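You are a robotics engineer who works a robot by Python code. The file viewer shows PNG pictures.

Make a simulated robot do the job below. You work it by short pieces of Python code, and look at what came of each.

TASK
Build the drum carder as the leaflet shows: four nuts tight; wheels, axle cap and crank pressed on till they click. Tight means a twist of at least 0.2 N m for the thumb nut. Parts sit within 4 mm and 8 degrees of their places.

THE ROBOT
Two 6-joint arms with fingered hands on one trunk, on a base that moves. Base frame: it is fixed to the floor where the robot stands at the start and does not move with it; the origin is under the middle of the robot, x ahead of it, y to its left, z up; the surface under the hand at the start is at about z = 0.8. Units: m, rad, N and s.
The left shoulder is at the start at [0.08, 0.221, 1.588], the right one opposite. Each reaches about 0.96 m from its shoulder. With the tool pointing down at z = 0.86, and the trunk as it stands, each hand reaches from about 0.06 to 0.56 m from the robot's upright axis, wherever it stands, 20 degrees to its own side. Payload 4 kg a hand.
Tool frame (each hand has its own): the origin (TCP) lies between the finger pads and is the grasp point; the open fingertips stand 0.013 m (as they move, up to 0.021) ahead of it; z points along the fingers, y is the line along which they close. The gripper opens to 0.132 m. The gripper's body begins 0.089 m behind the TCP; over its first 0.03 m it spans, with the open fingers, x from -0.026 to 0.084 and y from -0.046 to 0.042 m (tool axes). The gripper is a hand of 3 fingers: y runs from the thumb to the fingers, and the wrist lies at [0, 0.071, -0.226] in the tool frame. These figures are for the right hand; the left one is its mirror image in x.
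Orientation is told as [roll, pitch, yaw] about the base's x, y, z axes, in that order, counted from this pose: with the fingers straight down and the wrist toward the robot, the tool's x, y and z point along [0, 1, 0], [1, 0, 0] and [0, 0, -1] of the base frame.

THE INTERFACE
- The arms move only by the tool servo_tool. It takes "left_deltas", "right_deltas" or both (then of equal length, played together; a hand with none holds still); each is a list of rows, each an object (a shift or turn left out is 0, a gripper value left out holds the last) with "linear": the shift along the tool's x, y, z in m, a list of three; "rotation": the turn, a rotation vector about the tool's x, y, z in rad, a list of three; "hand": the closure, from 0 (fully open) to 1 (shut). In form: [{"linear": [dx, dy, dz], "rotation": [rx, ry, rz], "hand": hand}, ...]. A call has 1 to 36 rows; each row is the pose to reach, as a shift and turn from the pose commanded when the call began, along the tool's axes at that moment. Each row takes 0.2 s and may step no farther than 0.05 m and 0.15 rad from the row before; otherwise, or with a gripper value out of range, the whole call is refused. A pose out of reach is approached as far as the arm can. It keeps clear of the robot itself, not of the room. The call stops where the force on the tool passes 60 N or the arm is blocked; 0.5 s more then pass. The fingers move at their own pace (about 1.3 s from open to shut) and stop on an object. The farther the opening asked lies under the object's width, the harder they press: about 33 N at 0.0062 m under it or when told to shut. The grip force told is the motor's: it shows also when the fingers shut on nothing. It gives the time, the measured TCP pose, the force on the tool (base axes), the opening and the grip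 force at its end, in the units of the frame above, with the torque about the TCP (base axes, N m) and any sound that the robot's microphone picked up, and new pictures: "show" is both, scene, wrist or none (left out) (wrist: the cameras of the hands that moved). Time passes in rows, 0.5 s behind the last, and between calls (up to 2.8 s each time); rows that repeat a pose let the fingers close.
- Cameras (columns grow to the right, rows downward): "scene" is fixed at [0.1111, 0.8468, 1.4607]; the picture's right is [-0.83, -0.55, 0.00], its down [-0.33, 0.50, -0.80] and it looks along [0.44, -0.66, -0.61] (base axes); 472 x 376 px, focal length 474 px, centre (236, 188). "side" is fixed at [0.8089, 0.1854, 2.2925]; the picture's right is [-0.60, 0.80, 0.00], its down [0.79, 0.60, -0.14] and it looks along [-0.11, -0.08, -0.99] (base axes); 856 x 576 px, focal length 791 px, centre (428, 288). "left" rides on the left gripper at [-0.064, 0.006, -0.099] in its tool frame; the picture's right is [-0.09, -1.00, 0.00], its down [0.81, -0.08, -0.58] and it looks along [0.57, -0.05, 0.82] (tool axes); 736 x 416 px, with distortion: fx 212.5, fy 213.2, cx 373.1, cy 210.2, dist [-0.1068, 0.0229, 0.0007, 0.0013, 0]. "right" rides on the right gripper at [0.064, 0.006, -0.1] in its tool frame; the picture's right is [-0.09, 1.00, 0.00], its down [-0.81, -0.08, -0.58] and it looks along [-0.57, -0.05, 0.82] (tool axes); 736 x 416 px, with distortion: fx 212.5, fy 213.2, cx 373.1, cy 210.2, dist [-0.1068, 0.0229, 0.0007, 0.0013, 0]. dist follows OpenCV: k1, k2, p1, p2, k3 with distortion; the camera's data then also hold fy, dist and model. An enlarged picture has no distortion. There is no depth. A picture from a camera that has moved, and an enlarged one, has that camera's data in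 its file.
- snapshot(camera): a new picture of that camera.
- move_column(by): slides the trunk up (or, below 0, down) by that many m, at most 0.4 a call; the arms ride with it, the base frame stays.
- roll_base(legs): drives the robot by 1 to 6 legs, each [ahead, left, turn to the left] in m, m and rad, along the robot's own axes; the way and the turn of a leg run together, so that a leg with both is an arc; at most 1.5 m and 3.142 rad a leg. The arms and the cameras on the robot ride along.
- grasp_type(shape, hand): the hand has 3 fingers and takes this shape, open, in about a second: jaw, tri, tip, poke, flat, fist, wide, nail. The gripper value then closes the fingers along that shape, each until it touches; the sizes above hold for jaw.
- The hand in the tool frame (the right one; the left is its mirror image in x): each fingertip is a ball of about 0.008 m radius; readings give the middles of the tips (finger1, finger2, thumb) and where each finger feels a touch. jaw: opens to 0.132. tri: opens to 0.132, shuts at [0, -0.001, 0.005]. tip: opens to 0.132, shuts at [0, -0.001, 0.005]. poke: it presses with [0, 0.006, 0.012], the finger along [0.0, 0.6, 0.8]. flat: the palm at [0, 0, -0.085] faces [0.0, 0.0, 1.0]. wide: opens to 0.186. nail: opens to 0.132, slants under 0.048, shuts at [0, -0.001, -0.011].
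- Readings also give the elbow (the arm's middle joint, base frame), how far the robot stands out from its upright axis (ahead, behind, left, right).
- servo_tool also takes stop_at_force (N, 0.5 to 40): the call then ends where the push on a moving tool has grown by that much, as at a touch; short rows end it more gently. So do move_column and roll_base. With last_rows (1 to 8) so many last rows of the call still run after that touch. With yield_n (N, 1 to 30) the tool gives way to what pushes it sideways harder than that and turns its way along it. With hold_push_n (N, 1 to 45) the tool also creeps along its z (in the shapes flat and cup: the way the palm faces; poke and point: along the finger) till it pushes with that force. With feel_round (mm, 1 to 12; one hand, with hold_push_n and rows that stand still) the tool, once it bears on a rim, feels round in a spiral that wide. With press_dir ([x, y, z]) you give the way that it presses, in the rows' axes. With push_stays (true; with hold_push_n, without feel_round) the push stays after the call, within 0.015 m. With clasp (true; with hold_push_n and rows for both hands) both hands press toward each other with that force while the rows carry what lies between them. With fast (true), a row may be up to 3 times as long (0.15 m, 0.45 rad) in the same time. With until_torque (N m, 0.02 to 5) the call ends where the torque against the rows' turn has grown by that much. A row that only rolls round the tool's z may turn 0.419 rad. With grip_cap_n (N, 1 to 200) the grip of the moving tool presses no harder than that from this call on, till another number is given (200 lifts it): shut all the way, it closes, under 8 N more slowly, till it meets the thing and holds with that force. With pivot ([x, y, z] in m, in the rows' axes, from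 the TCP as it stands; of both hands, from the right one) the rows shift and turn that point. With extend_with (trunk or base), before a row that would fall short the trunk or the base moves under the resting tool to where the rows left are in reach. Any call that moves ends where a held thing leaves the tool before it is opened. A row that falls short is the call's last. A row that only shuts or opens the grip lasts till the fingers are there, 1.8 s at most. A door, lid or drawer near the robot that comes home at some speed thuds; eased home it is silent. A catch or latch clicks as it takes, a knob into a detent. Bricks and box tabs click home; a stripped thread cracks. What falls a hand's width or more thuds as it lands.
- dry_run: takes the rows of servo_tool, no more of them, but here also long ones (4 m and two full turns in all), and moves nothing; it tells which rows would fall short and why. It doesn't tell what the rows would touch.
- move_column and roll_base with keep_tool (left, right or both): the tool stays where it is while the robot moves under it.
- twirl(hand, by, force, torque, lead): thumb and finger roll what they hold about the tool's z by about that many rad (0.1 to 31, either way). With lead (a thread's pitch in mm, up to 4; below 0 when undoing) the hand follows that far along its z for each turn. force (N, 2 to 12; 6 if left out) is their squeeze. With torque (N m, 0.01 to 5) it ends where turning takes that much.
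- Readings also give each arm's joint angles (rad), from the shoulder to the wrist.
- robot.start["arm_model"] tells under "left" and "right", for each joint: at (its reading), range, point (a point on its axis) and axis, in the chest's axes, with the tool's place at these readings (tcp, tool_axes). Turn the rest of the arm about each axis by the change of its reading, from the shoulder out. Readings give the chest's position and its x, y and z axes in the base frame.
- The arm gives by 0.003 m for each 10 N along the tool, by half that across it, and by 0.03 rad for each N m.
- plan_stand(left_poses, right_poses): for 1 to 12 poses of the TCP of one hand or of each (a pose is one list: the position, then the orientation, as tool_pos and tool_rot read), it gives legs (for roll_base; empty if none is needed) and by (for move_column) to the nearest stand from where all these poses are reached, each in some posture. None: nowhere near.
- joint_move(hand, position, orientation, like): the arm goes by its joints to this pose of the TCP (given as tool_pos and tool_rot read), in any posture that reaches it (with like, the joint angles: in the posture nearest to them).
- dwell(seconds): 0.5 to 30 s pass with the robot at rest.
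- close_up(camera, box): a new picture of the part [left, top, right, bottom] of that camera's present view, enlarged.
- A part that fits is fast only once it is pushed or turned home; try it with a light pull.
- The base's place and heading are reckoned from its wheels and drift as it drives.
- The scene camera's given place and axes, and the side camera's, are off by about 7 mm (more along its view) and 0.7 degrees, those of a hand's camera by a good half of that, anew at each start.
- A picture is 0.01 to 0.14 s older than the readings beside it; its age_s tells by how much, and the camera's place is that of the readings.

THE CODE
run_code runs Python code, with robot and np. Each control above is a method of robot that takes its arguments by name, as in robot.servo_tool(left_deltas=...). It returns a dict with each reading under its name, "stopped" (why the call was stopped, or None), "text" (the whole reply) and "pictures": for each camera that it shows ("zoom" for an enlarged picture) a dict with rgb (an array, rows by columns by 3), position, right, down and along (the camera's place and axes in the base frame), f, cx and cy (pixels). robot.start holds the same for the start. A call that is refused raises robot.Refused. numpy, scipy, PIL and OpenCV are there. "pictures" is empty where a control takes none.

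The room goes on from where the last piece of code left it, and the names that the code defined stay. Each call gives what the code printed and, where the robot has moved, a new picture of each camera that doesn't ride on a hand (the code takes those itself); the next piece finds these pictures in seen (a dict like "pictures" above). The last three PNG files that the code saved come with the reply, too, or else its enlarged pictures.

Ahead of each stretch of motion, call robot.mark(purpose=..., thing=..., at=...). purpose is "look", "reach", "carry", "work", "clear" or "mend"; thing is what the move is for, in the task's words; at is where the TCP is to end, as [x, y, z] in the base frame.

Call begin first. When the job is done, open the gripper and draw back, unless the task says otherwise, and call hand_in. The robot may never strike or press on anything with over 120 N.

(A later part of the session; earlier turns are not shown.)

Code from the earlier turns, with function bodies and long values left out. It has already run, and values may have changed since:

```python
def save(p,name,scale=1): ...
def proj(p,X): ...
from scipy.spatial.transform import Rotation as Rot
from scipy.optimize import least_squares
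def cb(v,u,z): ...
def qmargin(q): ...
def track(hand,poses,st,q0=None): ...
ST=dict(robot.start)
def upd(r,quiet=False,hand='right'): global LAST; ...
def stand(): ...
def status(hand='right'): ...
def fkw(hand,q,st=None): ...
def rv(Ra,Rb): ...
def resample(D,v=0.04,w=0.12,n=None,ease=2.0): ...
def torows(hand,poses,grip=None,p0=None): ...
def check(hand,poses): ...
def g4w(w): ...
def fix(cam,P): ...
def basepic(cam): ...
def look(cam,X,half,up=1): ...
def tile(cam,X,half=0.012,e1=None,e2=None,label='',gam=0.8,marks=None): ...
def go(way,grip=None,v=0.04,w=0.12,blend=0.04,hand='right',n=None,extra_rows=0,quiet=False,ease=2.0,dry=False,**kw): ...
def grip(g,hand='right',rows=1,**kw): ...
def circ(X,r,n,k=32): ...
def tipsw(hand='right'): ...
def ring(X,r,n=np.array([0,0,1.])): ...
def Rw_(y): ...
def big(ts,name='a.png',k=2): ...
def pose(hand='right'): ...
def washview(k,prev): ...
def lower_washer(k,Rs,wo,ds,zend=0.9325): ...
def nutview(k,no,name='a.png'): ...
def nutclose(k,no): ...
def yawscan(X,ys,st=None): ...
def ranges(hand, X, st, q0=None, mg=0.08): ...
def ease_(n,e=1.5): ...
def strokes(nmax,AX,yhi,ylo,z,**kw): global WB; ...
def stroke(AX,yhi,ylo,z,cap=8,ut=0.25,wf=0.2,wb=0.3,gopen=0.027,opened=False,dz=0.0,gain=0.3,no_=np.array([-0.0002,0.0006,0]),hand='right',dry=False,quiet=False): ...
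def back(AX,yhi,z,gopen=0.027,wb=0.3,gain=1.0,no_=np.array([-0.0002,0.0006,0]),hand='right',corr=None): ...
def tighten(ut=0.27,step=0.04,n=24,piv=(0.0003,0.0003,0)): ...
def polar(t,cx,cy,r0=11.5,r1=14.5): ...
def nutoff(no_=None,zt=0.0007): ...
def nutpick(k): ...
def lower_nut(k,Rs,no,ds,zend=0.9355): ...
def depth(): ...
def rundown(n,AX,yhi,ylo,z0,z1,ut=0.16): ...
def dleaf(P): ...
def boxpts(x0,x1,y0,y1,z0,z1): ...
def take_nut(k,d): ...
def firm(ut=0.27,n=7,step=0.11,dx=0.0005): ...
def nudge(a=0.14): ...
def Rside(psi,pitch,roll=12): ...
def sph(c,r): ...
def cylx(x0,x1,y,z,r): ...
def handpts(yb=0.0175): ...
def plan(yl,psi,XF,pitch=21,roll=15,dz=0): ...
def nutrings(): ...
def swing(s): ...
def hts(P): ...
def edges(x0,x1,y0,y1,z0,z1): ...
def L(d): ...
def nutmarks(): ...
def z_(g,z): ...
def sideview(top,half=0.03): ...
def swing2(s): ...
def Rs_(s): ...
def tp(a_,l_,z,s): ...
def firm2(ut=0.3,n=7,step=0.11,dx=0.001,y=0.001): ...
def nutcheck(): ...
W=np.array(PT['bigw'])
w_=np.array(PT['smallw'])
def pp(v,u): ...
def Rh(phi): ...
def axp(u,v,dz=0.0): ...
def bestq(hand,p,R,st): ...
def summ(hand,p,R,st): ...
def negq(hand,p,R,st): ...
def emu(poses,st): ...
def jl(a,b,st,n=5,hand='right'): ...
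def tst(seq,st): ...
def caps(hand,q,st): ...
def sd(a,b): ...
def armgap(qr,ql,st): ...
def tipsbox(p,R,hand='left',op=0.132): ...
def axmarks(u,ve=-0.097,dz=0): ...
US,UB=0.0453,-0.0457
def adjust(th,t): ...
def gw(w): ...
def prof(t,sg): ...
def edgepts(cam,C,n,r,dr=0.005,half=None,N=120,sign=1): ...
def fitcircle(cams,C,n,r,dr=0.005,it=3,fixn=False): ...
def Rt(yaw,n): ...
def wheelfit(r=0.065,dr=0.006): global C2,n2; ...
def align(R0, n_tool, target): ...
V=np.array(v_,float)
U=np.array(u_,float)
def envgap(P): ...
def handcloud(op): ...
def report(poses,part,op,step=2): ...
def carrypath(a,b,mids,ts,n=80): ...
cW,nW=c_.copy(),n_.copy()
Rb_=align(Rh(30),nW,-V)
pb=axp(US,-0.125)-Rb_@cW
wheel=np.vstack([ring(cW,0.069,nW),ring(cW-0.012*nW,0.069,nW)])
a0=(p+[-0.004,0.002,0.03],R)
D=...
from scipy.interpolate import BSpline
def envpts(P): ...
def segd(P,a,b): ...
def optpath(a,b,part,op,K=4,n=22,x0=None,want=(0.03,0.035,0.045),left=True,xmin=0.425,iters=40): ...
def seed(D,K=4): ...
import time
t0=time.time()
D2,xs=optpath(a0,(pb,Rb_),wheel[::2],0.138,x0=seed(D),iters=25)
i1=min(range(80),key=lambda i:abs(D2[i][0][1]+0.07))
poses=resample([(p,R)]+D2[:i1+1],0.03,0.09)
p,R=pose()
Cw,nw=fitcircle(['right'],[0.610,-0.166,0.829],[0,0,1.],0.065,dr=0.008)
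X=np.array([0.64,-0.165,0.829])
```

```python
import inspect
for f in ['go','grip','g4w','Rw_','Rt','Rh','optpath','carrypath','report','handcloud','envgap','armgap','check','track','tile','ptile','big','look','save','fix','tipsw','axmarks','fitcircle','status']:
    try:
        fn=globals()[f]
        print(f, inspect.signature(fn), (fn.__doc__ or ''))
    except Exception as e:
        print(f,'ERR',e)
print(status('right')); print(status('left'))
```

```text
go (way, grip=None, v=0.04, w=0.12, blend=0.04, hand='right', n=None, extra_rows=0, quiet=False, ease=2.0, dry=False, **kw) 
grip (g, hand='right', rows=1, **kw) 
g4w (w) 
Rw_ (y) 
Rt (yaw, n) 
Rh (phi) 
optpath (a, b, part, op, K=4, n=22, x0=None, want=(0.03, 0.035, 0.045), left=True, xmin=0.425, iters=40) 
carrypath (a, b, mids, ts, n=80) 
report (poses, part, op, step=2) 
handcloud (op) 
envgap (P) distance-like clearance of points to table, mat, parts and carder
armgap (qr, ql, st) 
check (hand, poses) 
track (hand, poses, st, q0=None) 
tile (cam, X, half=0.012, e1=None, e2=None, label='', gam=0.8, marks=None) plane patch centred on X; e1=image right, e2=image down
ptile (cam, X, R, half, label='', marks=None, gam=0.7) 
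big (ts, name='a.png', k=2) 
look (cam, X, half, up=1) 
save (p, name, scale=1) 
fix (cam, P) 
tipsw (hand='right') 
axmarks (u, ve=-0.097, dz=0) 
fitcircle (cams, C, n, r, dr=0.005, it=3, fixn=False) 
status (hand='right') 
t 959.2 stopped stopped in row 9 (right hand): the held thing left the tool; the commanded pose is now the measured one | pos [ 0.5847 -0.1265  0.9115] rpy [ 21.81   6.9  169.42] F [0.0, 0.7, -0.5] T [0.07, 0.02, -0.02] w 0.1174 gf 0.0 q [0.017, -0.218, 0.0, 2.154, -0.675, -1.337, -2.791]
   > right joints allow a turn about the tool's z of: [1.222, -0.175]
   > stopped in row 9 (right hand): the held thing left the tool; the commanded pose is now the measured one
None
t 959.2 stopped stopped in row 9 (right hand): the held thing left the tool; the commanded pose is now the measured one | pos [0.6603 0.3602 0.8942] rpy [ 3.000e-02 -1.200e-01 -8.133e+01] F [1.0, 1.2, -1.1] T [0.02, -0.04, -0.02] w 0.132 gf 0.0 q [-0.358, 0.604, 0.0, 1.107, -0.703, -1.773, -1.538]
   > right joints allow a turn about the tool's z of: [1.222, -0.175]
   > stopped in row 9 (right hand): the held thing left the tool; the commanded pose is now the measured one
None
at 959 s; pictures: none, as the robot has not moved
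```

```python
import dis
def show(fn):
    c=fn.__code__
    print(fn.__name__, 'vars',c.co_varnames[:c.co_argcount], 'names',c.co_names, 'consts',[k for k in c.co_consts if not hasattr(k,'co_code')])
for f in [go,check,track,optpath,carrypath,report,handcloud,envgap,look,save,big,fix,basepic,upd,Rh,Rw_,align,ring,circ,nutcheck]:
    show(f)
sc=robot.snapshot(camera='scene')['pictures']['scene']; sd=robot.snapshot(camera='side')['pictures']['side']; rr=robot.snapshot(camera='right')['pictures']['right']
from PIL import Image
Image.fromarray(sc['rgb']).resize((944,752)).save('a.png'); Image.fromarray(sd['rgb']).resize((1284,864)).save('b.png'); Image.fromarray(rr['rgb']).resize((1472,832)).save('c.png')
```

```text
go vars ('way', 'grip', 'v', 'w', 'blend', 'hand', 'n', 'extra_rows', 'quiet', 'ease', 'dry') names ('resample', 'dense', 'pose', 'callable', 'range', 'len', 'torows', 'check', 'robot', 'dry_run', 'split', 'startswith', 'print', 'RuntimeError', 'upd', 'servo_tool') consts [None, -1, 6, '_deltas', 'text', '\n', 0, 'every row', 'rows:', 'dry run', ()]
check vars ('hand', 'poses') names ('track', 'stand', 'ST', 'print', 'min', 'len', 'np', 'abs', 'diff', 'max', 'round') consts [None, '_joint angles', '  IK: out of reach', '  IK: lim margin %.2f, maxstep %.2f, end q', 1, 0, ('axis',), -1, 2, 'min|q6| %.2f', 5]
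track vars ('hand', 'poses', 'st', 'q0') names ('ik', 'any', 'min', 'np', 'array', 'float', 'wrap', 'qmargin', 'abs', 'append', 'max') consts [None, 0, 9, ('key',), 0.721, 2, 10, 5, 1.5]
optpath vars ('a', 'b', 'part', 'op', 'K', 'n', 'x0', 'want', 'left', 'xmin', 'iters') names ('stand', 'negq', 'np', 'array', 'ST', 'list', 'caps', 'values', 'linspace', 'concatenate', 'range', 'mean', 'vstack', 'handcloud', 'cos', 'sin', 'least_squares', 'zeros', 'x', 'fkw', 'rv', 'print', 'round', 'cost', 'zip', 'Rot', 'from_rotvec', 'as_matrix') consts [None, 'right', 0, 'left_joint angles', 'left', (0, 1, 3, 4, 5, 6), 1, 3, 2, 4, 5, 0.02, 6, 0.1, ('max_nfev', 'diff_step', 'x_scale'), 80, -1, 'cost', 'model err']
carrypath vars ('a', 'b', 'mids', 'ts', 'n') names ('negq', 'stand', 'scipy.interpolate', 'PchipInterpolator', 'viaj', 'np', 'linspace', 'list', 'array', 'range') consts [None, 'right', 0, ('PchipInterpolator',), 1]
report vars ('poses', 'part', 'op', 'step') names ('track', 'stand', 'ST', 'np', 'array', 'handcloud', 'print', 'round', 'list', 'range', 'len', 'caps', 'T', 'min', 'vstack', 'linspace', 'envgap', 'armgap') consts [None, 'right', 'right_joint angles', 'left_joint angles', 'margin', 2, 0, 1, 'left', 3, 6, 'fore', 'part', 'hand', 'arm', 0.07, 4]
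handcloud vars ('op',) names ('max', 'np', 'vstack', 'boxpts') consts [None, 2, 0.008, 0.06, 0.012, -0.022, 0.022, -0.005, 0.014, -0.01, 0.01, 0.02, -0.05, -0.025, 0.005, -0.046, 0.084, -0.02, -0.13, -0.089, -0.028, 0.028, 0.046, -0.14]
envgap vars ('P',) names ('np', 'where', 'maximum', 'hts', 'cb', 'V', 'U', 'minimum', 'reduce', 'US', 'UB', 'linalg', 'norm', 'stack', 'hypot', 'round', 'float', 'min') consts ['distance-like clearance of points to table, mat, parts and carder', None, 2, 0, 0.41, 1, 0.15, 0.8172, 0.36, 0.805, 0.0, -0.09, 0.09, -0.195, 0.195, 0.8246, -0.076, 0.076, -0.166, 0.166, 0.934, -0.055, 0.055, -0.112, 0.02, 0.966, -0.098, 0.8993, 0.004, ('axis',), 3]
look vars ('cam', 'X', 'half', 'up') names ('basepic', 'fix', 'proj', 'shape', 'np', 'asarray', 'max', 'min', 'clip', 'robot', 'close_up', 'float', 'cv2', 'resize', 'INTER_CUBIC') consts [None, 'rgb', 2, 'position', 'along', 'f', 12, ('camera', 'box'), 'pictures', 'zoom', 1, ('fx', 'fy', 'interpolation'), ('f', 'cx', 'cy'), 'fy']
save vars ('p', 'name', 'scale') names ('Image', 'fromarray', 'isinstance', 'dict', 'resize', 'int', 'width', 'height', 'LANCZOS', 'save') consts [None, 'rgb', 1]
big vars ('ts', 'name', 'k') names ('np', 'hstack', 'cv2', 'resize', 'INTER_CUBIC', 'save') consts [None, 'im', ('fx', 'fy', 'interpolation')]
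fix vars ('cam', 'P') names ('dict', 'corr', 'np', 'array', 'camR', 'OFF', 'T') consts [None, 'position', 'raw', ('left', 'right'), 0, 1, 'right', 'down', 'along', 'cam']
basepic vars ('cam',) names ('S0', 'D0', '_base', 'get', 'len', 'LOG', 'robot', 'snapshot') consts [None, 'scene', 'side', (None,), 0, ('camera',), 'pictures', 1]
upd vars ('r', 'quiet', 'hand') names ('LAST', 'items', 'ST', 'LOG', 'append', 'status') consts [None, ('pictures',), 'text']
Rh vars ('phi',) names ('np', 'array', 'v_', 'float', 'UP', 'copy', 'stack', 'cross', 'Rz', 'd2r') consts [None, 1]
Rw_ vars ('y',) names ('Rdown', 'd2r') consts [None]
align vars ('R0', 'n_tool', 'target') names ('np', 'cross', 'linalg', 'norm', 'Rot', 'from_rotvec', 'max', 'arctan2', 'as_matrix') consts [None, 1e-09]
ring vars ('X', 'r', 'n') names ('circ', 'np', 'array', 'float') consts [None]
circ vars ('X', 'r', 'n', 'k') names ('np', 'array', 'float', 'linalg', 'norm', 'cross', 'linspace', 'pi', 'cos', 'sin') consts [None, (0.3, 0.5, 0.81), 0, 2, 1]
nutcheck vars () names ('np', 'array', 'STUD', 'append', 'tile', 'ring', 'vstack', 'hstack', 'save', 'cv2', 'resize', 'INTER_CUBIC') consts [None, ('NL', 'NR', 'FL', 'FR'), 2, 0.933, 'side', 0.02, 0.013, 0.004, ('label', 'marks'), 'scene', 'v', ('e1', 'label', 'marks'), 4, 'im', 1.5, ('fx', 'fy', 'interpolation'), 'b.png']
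at 959 s; pictures: a.png, b.png, c.png
```

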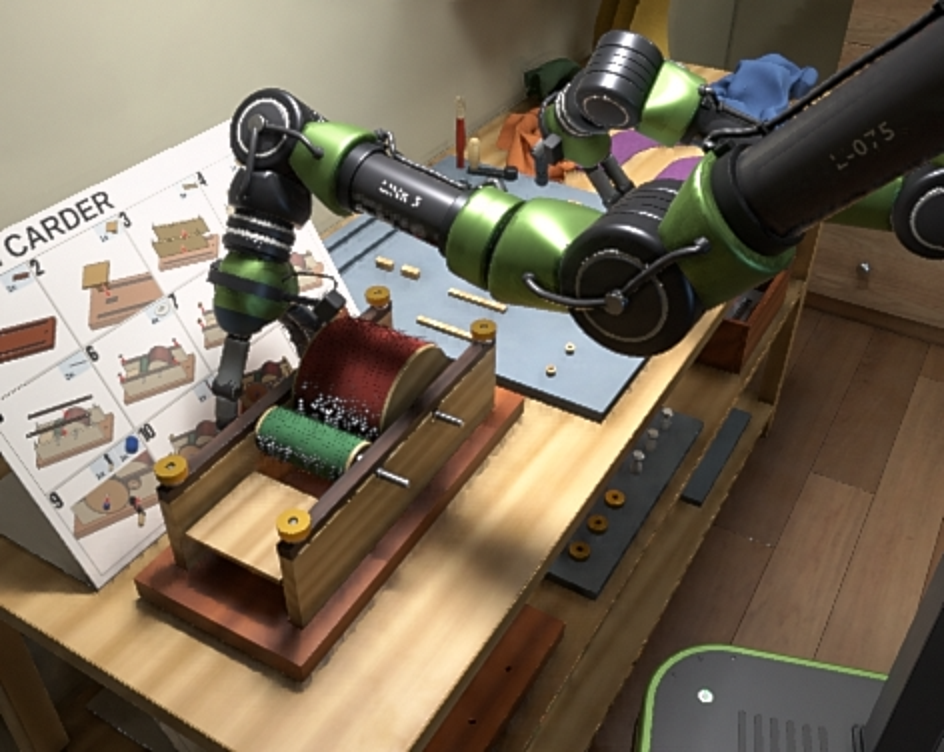

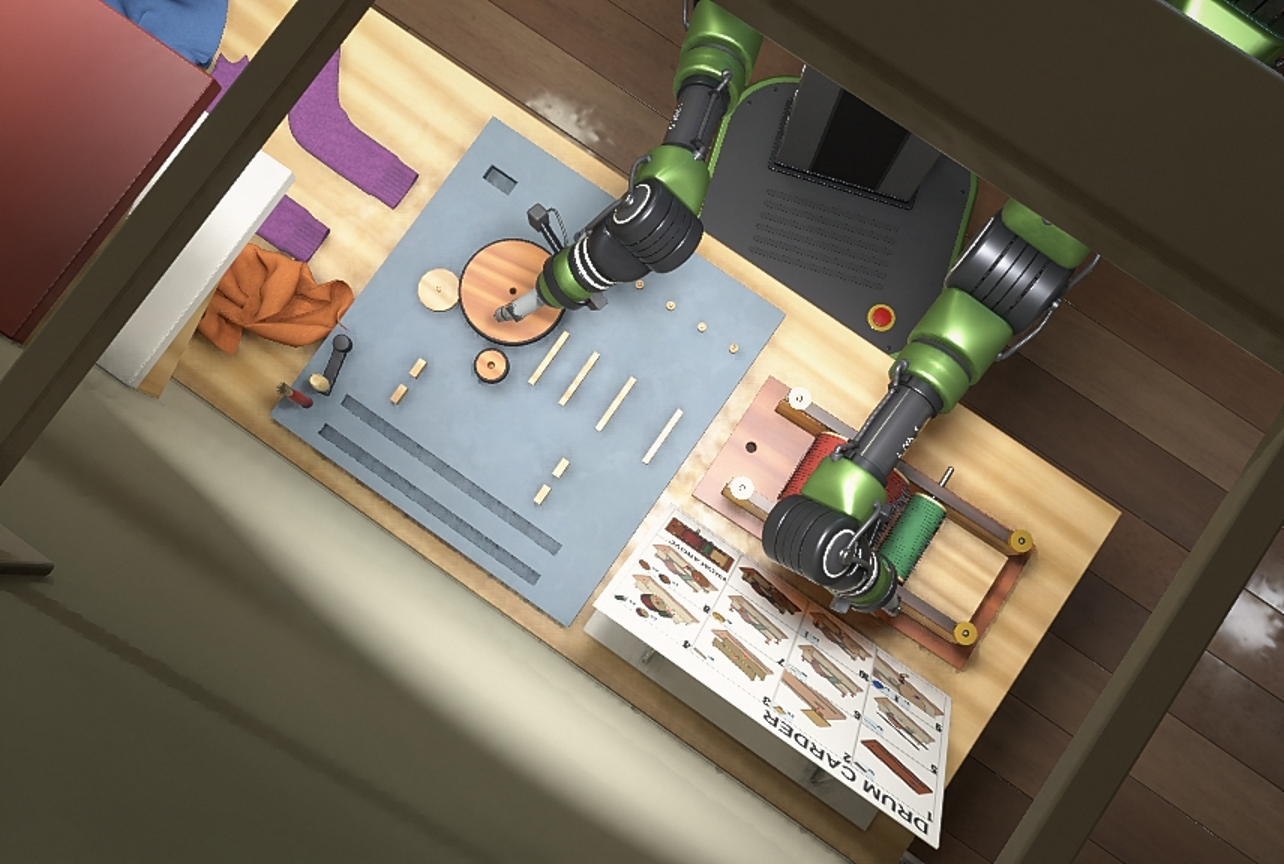

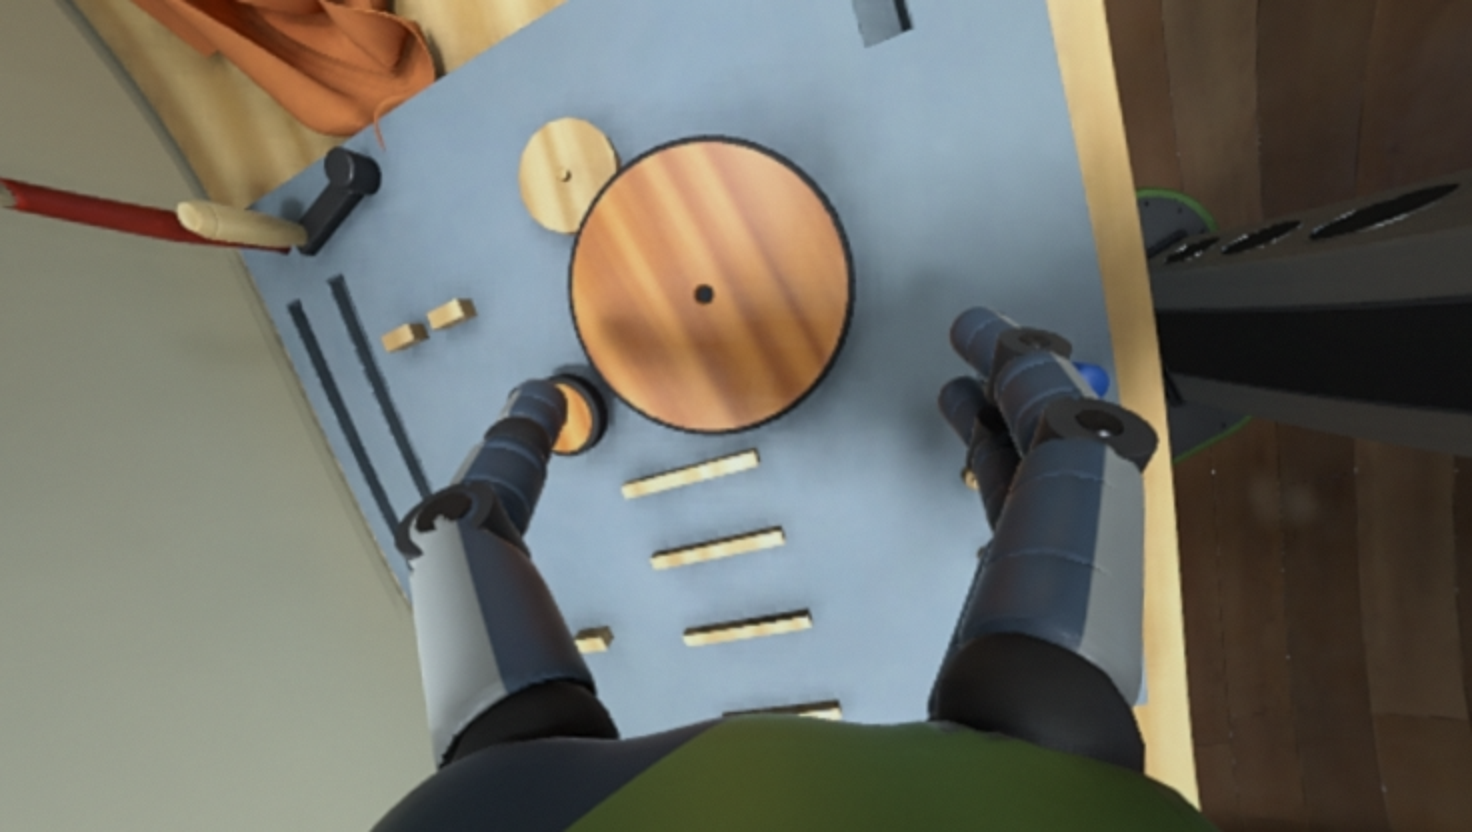

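```python
print(w_, W if not isinstance(W,dict) else list(W.keys()))
print(stand())
a=(np.array([w_[0],w_[1],0.865]),Rw_(95)); b=(axp(UB,-0.125),Rh(65))
th=np.linspace(0,2*np.pi,12,endpoint=False)
partS=np.vstack([np.c_[0.022*np.cos(th),0.022*np.sin(th),np.full(12,z)] for z in (-0.001,0.011)])
import time
t0=time.time()
DS,xS=optpath(a,b,partS,0.044,iters=25)
print(time.time()-t0, len(DS))
for p,R_ in DS[::8]+[DS[-1]]: print(np.round(p,3), np.round(R_[:,2],2), np.round(R_[:,1],2))
report(DS,partS,0.044,step=4)
```

```text
[ 0.70034313 -0.12867452  0.84005161] [ 0.66341438 -0.24343721  0.84064019]
(np.float64(0.08093053540966375), np.float64(0.061084046357141), np.float64(0.3568518916086353), 1.3999)
cost 0.221 model err [ 0.0001 -0.0003 -0.0001] [-0.0017  0.0013  0.0001]
33.69906997680664 80
[ 0.7   -0.129  0.865] [-0. -0. -1.] [-0.09  1.    0.  ]
[ 0.666 -0.118  0.892] [-0.02 -0.21 -0.98] [-0.21  0.96 -0.21]
[ 0.628 -0.106  0.91 ] [-0.   -0.42 -0.91] [-0.33  0.86 -0.39]
[ 0.591 -0.089  0.921] [ 0.05 -0.6  -0.8 ] [-0.46  0.7  -0.55]
[ 0.556 -0.063  0.928] [ 0.17 -0.74 -0.65] [-0.57  0.46 -0.68]
[ 0.524 -0.03   0.932] [ 0.36 -0.8  -0.47] [-0.62  0.17 -0.77]
[0.499 0.011 0.932] [ 0.59 -0.76 -0.29] [-0.55 -0.11 -0.82]
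[0.478 0.064 0.928] [ 0.78 -0.61 -0.15] [-0.4  -0.31 -0.86]
[0.461 0.133 0.92 ] [ 0.92 -0.4  -0.04] [-0.21 -0.4  -0.89]
[0.45  0.217 0.91 ] [ 0.99 -0.15  0.01] [-0.05 -0.42 -0.91]
[0.451 0.301 0.899] [1.   0.07 0.  ] [ 0.03 -0.42 -0.91]
margin 0.15
Traceback (most recent call last):
  File "code275", line 11, in <module>
    report(DS,partS,0.044,step=4)
    ~~~~~~^^^^^^^^^^^^^^^^^^^^^^^
  File "code269", line 22, in report
    pl=min(min(sd((x,x,0),b) for b in CL.values()) for x in PP[::3])
  File "code269", line 22, in <genexpr>
    pl=min(min(sd((x,x,0),b) for b in CL.values()) for x in PP[::3])
           ~~~^^^^^^^^^^^^^^^^^^^^^^^^^^^^^^^^^^^^
  File "code269", line 22, in <genexpr>
    pl=min(min(sd((x,x,0),b) for b in CL.values()) for x in PP[::3])
               ~~^^^^^^^^^^^
TypeError: 'dict' object is not callable
at 959 s; pictures: none, as the robot has not moved
```

```python
import types
def allnames(c):
    s=set(c.co_names)
    for k in c.co_consts:
        if hasattr(k,'co_code'): s|=allnames(k)
    return s
for nm,fn in list(globals().items()):
    if isinstance(fn,types.FunctionType) and fn.__globals__ is globals():
        u=allnames(fn.__code__)&{'sd','sc','rr','th','a','b','show','f','fn','t0','time','p','R_','dis','inspect'}
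        if u: print(nm,u)
print(caps(np.array(ST['left_joint angles']),'left',stand()) if True else '')
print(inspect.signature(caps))
```

```text
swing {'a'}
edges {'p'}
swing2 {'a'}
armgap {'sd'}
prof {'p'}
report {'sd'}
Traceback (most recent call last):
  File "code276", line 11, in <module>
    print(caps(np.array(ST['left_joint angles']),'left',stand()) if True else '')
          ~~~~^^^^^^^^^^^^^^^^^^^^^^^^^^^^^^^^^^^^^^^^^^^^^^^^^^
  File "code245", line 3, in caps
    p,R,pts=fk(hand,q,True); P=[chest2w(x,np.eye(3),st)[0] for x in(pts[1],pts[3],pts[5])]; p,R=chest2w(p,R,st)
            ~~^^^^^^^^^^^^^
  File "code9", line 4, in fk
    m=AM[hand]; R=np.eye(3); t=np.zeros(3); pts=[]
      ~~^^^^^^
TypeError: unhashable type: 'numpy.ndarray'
at 959 s; pictures: none, as the robot has not moved
```

```python
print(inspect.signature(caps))
cl=caps('left',np.array(ST['left_joint angles']),stand())
print({k:(np.round(v[0],3),np.round(v[1],3),v[2]) for k,v in cl.items()})
def sd(A,B):
    p1,q1,r1=A; p2,q2,r2=B
    p1=np.asarray(p1,float);q1=np.asarray(q1,float);p2=np.asarray(p2,float);q2=np.asarray(q2,float)
    d1=q1-p1; d2=q2-p2; r=p1-p2; a_=d1@d1; e=d2@d2; f_=d2@r
    if a_<1e-12 and e<1e-12: s=t=0
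    elif a_<1e-12: s=0; t=np.clip(f_/e,0,1)
    else:
        c=d1@r
        if e<1e-12: t=0; s=np.clip(-c/a_,0,1)
        else:
            b_=d1@d2; den=a_*e-b_*b_
            s=np.clip((b_*f_-c*e)/den,0,1) if den>1e-12 else 0
            t=(b_*s+f_)/e
            if t<0: t=0; s=np.clip(-c/a_,0,1)
            elif t>1: t=1; s=np.clip((b_-c)/a_,0,1)
    return float(np.linalg.norm(p1+d1*s-p2-d2*t)-r1-r2)
report(DS,partS,0.044,step=6)
```

```text
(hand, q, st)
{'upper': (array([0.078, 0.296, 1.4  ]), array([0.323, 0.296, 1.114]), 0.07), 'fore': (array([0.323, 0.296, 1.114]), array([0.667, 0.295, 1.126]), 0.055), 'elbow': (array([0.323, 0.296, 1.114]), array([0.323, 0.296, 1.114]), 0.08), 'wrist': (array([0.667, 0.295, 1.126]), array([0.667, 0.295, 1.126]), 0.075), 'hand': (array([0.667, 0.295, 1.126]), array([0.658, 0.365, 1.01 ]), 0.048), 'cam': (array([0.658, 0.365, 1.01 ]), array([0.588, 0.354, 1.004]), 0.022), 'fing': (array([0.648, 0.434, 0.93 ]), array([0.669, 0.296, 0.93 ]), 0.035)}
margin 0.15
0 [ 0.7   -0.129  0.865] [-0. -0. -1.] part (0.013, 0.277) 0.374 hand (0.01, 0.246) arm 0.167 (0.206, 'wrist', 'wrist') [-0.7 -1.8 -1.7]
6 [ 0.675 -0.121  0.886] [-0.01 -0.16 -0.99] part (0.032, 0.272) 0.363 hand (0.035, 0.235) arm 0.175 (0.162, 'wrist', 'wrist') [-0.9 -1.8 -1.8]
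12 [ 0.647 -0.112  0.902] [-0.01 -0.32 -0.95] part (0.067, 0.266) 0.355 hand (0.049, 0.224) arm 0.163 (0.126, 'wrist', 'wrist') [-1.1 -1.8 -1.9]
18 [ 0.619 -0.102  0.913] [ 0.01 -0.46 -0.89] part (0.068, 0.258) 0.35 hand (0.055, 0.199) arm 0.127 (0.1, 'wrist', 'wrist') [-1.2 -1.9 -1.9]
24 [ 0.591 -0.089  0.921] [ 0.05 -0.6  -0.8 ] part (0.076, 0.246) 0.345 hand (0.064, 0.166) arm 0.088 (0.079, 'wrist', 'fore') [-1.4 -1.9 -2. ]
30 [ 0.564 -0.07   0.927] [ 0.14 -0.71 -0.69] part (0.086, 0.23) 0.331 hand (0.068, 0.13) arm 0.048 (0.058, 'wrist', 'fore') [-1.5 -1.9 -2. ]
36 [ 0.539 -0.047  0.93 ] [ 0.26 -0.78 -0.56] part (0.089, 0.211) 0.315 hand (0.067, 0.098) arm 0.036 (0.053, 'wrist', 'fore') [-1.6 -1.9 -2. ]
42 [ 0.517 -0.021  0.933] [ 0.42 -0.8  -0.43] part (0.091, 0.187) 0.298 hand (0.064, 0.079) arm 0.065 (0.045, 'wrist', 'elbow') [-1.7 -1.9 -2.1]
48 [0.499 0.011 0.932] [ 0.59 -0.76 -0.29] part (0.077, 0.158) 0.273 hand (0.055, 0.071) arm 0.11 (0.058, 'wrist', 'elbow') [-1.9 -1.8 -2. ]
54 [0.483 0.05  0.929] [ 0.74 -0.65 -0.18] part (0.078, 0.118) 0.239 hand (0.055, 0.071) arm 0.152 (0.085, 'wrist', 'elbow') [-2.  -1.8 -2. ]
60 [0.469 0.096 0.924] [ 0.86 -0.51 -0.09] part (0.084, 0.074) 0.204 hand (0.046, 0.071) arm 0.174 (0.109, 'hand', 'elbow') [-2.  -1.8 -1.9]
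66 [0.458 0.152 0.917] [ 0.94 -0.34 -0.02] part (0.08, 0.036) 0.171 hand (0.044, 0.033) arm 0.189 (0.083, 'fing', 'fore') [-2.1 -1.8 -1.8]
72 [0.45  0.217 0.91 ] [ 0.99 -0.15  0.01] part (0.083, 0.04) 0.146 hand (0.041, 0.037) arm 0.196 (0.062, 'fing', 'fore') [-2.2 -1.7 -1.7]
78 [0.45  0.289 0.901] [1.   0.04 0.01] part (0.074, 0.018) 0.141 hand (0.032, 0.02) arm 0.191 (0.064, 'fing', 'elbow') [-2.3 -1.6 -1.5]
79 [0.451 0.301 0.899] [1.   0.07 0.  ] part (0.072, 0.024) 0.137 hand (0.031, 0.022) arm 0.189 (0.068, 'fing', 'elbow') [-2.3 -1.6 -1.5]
at 959 s; pictures: none, as the robot has not moved
```

```python
robot.mark(purpose='reach',thing='small wheel',at=[float(w_[0]),float(w_[1]),0.8385])
upd(robot.grasp_type(shape='tip',hand='right'),True)
Rp=Rw_(95)
pre=np.array([w_[0],w_[1]-0.0015,0.868])
g0=g4w(0.058)
r=go([(np.array([0.66,-0.129,0.895]),Rw_(120)),(pre,Rp)],grip=lambda s: g0*min(1,s*1.3),v=0.03,w=0.12,grip_cap_n=12,dry=True)
```

```text
Traceback (most recent call last):
  File "code278", line 6, in <module>
    r=go([(np.array([0.66,-0.129,0.895]),Rw_(120)),(pre,Rp)],grip=lambda s: g0*min(1,s*1.3),v=0.03,w=0.12,grip_cap_n=12,dry=True)
  File "code23", line 4, in go
    if callable(grip): grip=[grip(i,len(poses)) for i in range(len(poses))]
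                             ~~~~^^^^^^^^^^^^^^
TypeError: <lambda>() takes 1 positional argument but 2 were given
at 960 s; pictures: scene, side
```

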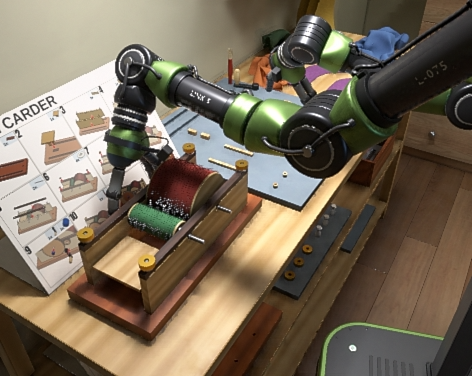

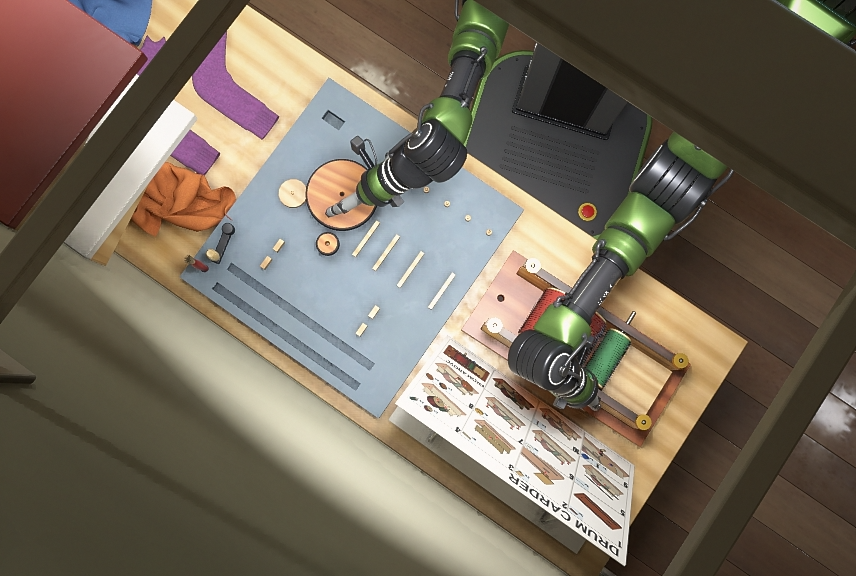

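```python
r=go([(np.array([0.66,-0.129,0.897]),Rw_(120)),(pre,Rp)],grip=lambda i,n: g0*min(1,(i+1)/n*1.3),v=0.03,w=0.12,grip_cap_n=12,dry=True)
p,R=pose('right')
cam=look('right',w_,0.045)
print(cam['rgb'].shape)
save(cam,'a.png')
print(tipsw())
```

```text
IK: lim margin 0.22, maxstep 0.10, end q [ 0.23  0.23  0.    1.59 -0.72 -1.79 -1.71] min|q6| 1.34
14 rows: every row is in reach
(416, 736, 3)
[array([ 0.51087573, -0.12608641,  0.90310536]), array([ 0.5147204 , -0.10388711,  0.89334474]), array([ 0.65645315, -0.1418379 ,  0.91708048])]
at 960 s; pictures: scene, side, a.png
```

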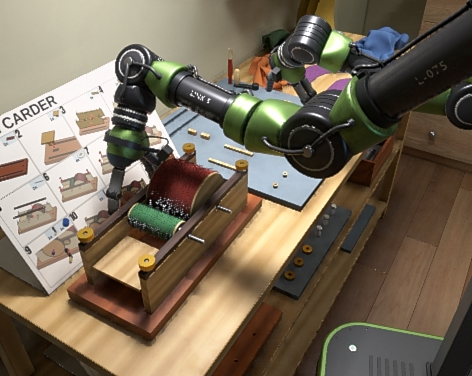

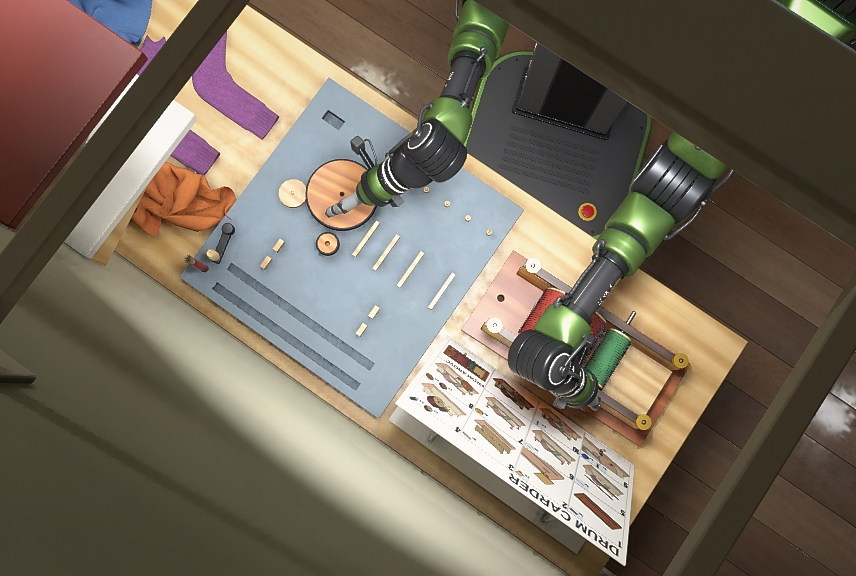

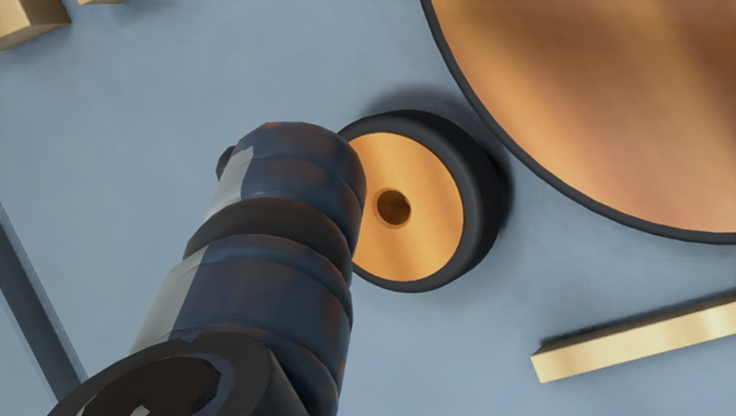

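```python
r=go([(np.array([0.66,-0.129,0.897]),Rw_(120)),(pre,Rp)],grip=lambda i,n: g0*min(1,(i+1)/n*1.3),v=0.03,w=0.12,grip_cap_n=12)
p,R=pose('right')
cam=look('right',w_,0.04)
im=cam['rgb'].copy()
import cv2
def drawpts(cam,P,col=(0,255,0),im=None,rad=1):
    im=cam['rgb'].copy() if im is None else im
    for X in P:
        u=proj(cam,X); cv2.circle(im,(int(round(u[0]*16)),int(round(u[1]*16))),rad*16,col,-1,cv2.LINE_AA,4)
    return im
im=drawpts(cam,circ(w_,0.018,[0,0,1],36)); im=drawpts(cam,circ(w_,0.005,[0,0,1],12),im=im)
save(im,'a.png',1.5)
print(tipsw())
print(fitcircle([cam],w_,np.array([0,0,1.]),0.018,dr=0.003,fixn=True))
```

```text
IK: lim margin 0.22, maxstep 0.10, end q [ 0.23  0.23  0.    1.59 -0.72 -1.79 -1.71] min|q6| 1.34
t 963.4 stopped None | pos [ 0.7021 -0.1311  0.8679] rpy [ 3.100e-01 -8.000e-02  9.476e+01] F [0.7, 0.4, 0.6] T [0.02, -0.02, 0.01] w 0.0572 gf 0.0 q [0.223, 0.239, 0.0, 1.593, -0.717, -1.801, -1.707]
   > right joints allow a turn about the tool's z of: [0.349, -1.222]
[array([ 0.68752648, -0.09443135,  0.86286376]), array([ 0.7107556 , -0.09380043,  0.86303637]), array([ 0.70494948, -0.16854259,  0.8642969 ])]
Traceback (most recent call last):
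  File "code262", line 17, in fitcircle
    E=[e for c in cams for e in edgepts(c,C,n,r,dr if i==0 else min(dr,0.003))]
                                ~~~~~~~^^^^^^^^^^^^^^^^^^^^^^^^^^^^^^^^^^^^^^^
  File "code262", line 2, in edgepts
    Z=look(cam,C,half or r*1.25); im=Z['rgb'].astype(np.float32); g=cv2.GaussianBlur(im[...,0]-0.5*im[...,2],(0,0),1.0)
  File "code19", line 15, in look
    base=basepic(cam)
  File "code19", line 12, in basepic
    if _base.get(cam,(None,))[0]!=len(LOG): _base[cam]=(len(LOG),robot.snapshot(camera=cam)['pictures'][cam])
       ~~~~~~~~~^^^^^^^^^^^^^
TypeError: unhashable type: 'dict'
at 963 s; pictures: scene, side, a.png
```

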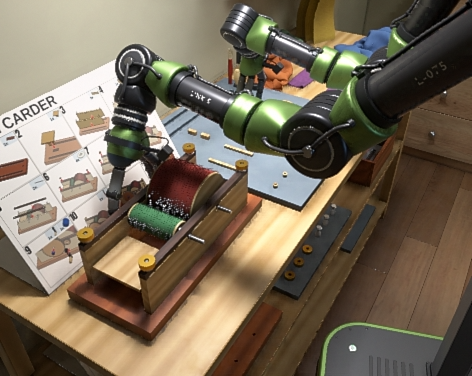

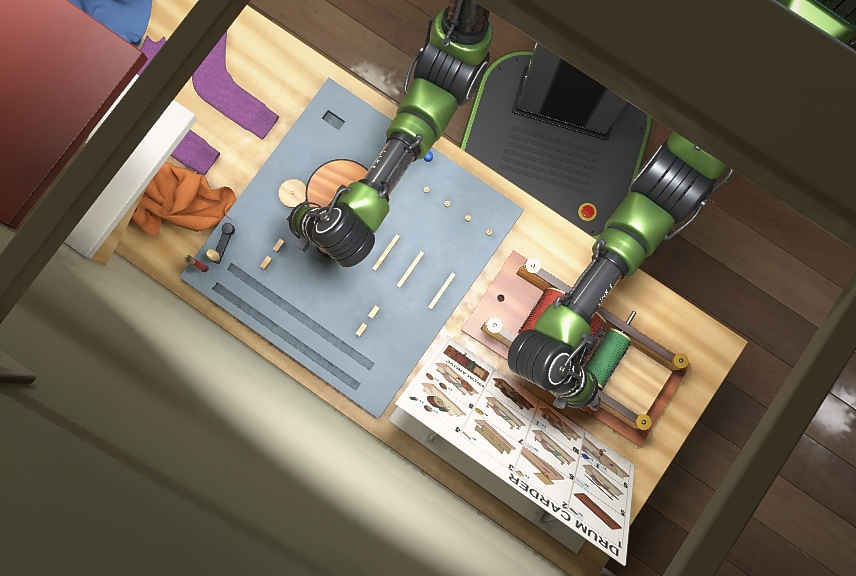

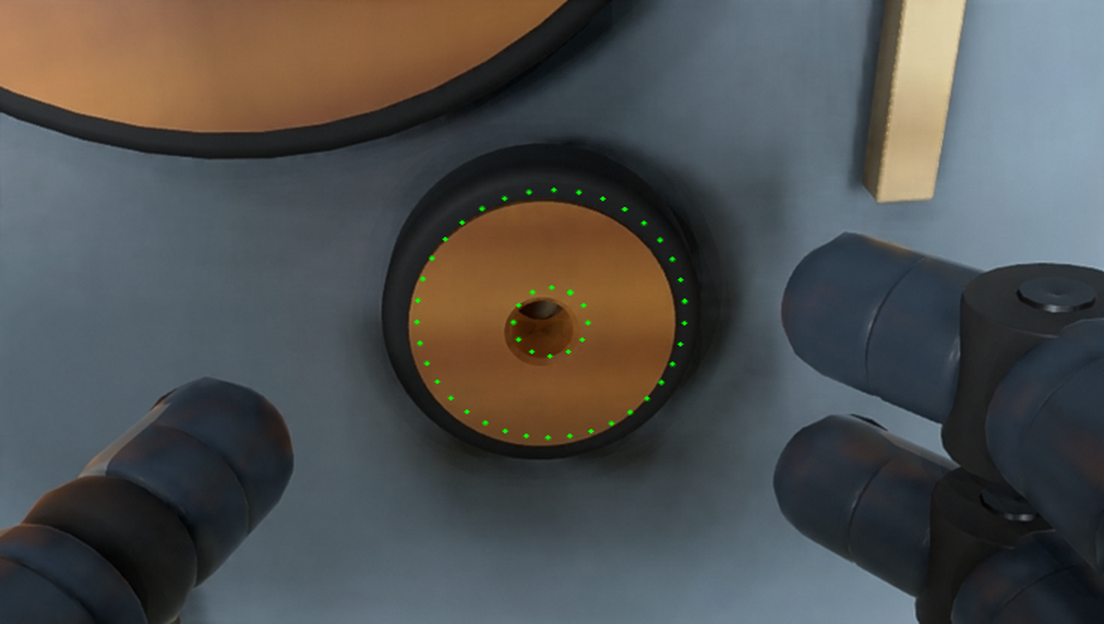

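```python
res=fitcircle(['right'],w_.copy(),np.array([0,0,1.]),0.018,dr=0.003,fixn=True); print(res)
try:
    res2=fitcircle(['right'],w_.copy(),np.array([0,0,1.]),0.018,dr=0.003); print(res2)
except Exception as e: print(e)
print(pose('right')[0])
for k in ST:
    if k.startswith('right') and ('finger' in k or 'thumb' in k or 'touch' in k): print(k,ST[k])
```

```text
['right'] C [ 0.7019 -0.1298  0.8398] n [0. 0. 1.] pts 120 med res 0.01
(array([ 0.70190991, -0.12979268,  0.83975357]), array([0., 0., 1.]))
['right'] C [ 0.7019 -0.1298  0.8398] n [ 4.0e-04 -2.1e-03  1.0e+00] pts 120 med res 0.01
(array([ 0.70190445, -0.12979908,  0.83976717]), array([ 3.75878214e-04, -2.10982035e-03,  9.99997704e-01]))
[ 0.70214591 -0.13105102  0.86794826]
right_fingertips [[0.0115, 0.0377, 0.0052], [-0.0117, 0.0364, 0.0049], [0.0003, -0.0376, 0.0036]]
right_touch [[0.0107, 0.0697, -0.0018], [-0.0109, 0.0672, -0.0023], [-0.0006, -0.0679, -0.008]]
at 963 s; pictures: 1905_zoom.png, 1906_zoom.png, 1907_zoom.png
```

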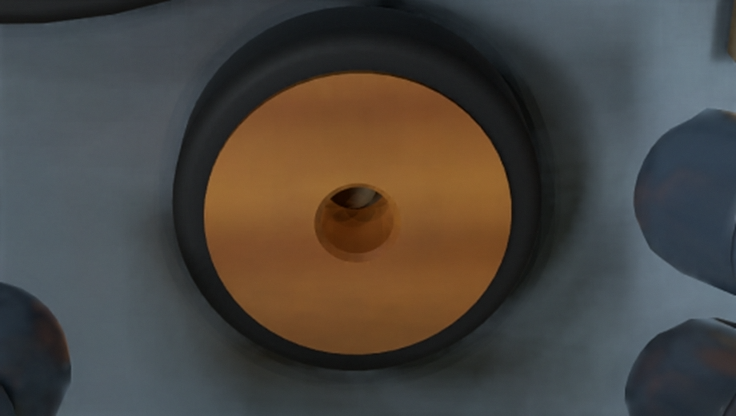

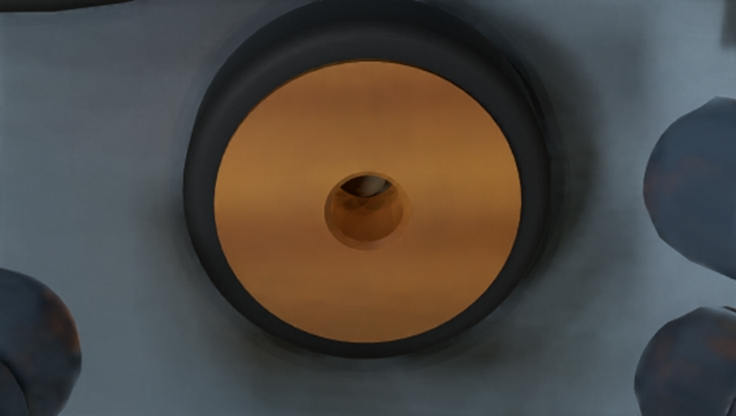

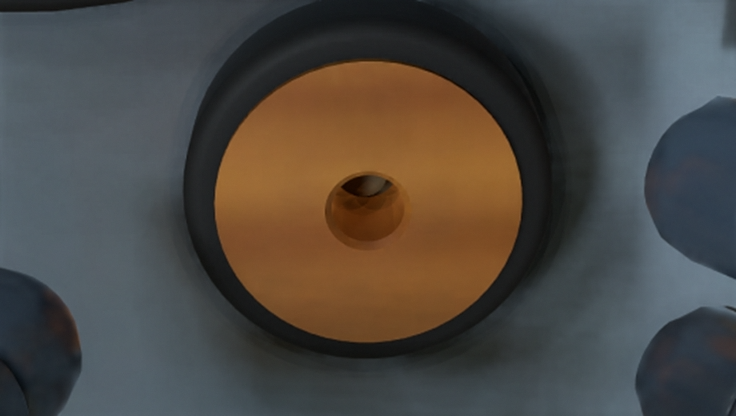

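```python
w_=res[0].copy()
p,R=pose('right')
pg=np.array([w_[0],w_[1]-0.0013,0.8387])
g1=g4w(0.050)
r=go([(pg,Rp)],grip=lambda i,n: g0+(g1-g0)*min(1,(i+1)/n*1.5),v=0.01,n=5,extra_rows=1)
p,R=pose('right')
res=fitcircle(['right'],w_.copy(),np.array([0,0,1.]),0.018,dr=0.003,fixn=True)
print('wheel in tool',np.round(R.T@(res[0]-p),4), ST['right_fingertips'])
save(look('right',w_,0.04),'a.png')
```

```text
t 964.9 stopped None | pos [ 0.7015 -0.1299  0.8377] rpy [-0.34  0.   94.77] F [0.4, -0.3, 0.0] T [0.02, 0.02, 0.01] w 0.0497 gf 0.0 q [0.222, 0.225, 0.0, 1.525, -0.709, -1.731, -1.646]
   > right joints allow a turn about the tool's z of: [0.524, -1.222]
['right'] C [ 0.7007 -0.1284  0.8391] n [0. 0. 1.] pts 120 med res 0.014
wheel in tool [ 0.0006  0.0016 -0.0014] [[0.0122, 0.0324, 0.0055], [-0.011, 0.033, 0.0051], [-0.0003, -0.0343, 0.0039]]
at 965 s; pictures: scene, side, a.png
```

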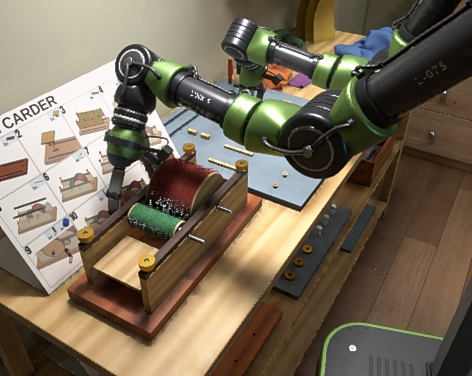

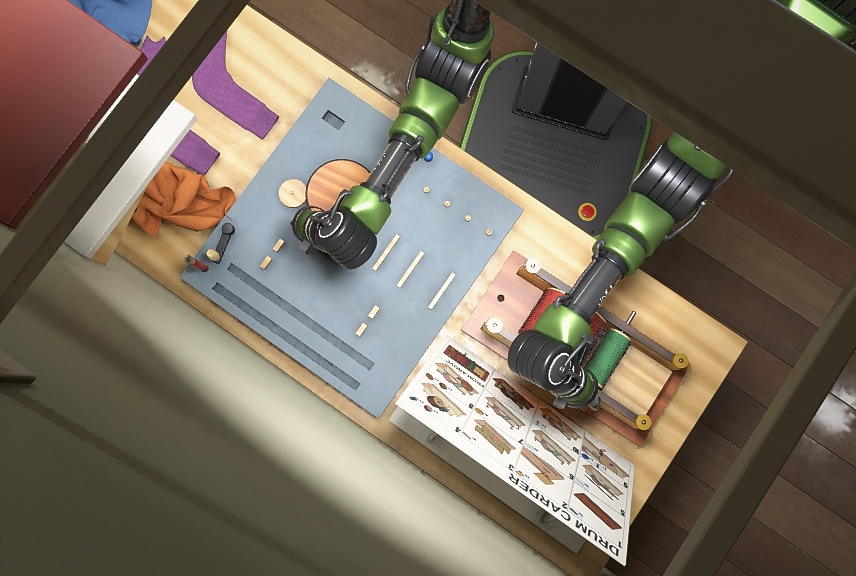

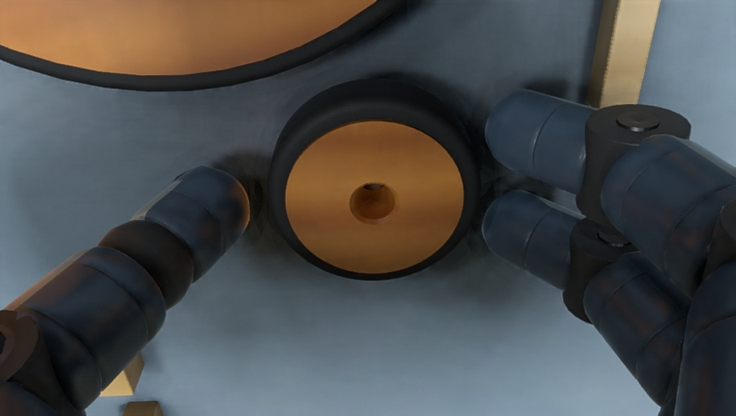

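```python
gS=g4w(0.029)
r=grip(gS,grip_cap_n=14)
p,R=pose('right')
res=fitcircle(['right'],w_.copy(),np.array([0,0,1.]),0.018,dr=0.004)
print('wheel in tool',np.round(R.T@(res[0]-p),4), np.round(R.T@res[1],3), ST['right_fingertips'])
print([l for l in LAST['text'].split('\n') if 'touch' in l] if isinstance(LAST,dict) and 'text' in LAST else '')
save(look('right',w_,0.04),'a.png')
```

```text
t 966.2 stopped None | pos [ 0.7014 -0.1302  0.8377] rpy [-3.500e-01  2.000e-02  9.476e+01] F [-0.3, -0.1, 0.1] T [0.01, -0.03, 0.01] w 0.0376 gf 10.1 q [0.222, 0.225, 0.0, 1.525, -0.709, -1.731, -1.646]
   > right_touch: [[0.0079, 0.0222, 0.005], [-0.0091, 0.0215, 0.0046], [-0.0001, -0.0197, 0.0044]]
   > right joints allow a turn about the tool's z of: [0.524, -1.222]
   tips [[0.012, 0.0278, 0.0053], [-0.0123, 0.0274, 0.0052], [-0.0002, -0.0262, 0.0038]]
['right'] C [ 0.7009 -0.1283  0.8398] n [0.0186 0.0128 0.9997] pts 120 med res 0.021
wheel in tool [ 0.0003  0.0019 -0.0021] [-0.026  0.011 -1.   ] [[0.012, 0.0278, 0.0053], [-0.0123, 0.0274, 0.0052], [-0.0002, -0.0262, 0.0038]]
['right_touch: [[0.0079, 0.0222, 0.005], [-0.0091, 0.0215, 0.0046], [-0.0001, -0.0197, 0.0044]]']
at 966 s; pictures: scene, side, a.png
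```

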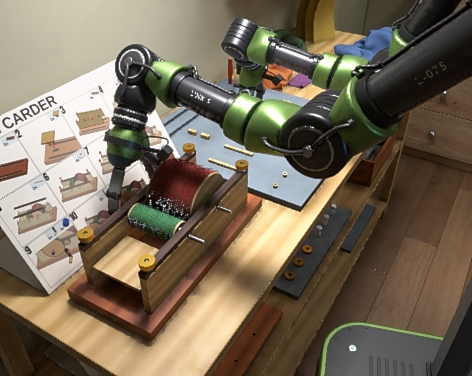

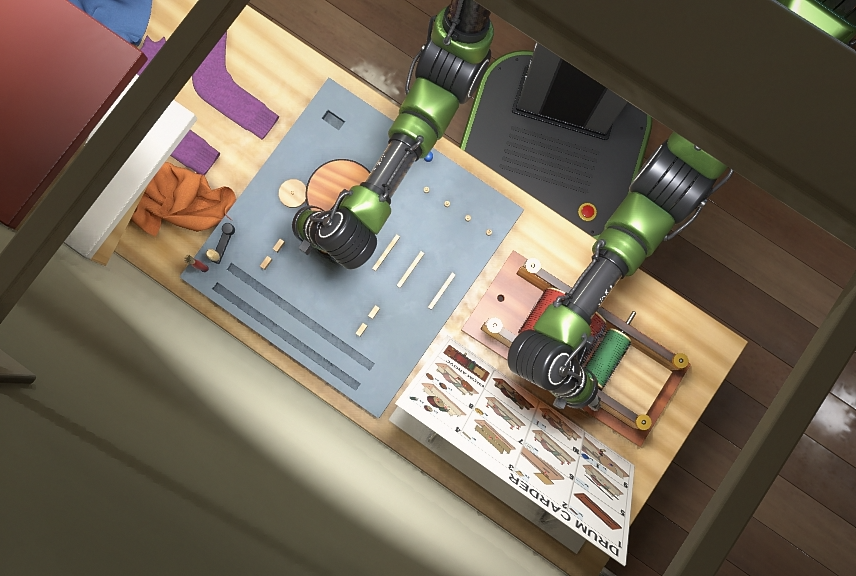

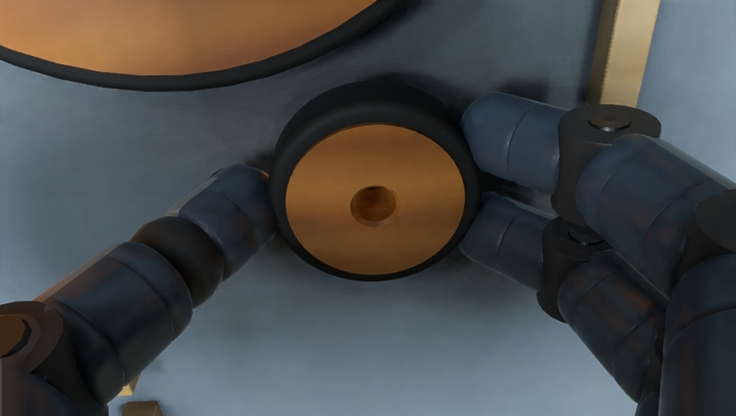

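```python
robot.mark(purpose='carry',thing='small wheel',at=[float(x) for x in axp(UB,-0.125)])
p,R=pose('right')
r=go([(np.array([p[0],p[1],0.866]),Rp)],v=0.008,n=5)
p,R=pose('right')
def inhand(r0=0.018,C=None,n=None,dr=0.003):
    p,R=pose('right')
    res=fitcircle(['right'],p+R@C,R@n,r0,dr=dr)
    return R.T@(res[0]-p), R.T@res[1]
cS,nS=inhand(0.018,np.array([0.0003,0.0019,-0.0021]),np.array([0,0,-1.]))
print(np.round(cS,4),np.round(nS,3))
save(look('right',p,0.04),'a.png')
```

```text
t 967.6 stopped None | pos [ 0.7019 -0.13    0.8676] rpy [6.000e-02 1.600e-01 9.529e+01] F [0.5, -0.2, -0.1] T [0.02, 0.02, 0.01] w 0.0382 gf 9.9 q [0.22, 0.236, 0.0, 1.593, -0.723, -1.791, -1.709]
   > right_touch: [[0.0095, 0.0222, 0.005], [-0.009, 0.0223, 0.0045], [-0.0004, -0.0205, 0.0034]]
   > right joints allow a turn about the tool's z of: [0.349, -1.222]
['right'] C [ 0.7014 -0.1281  0.8699] n [0.0233 0.0234 0.9995] pts 120 med res 0.025
[ 0.0003  0.0018 -0.0022] [-0.024  0.018 -1.   ]
at 968 s; pictures: scene, side, a.png
```

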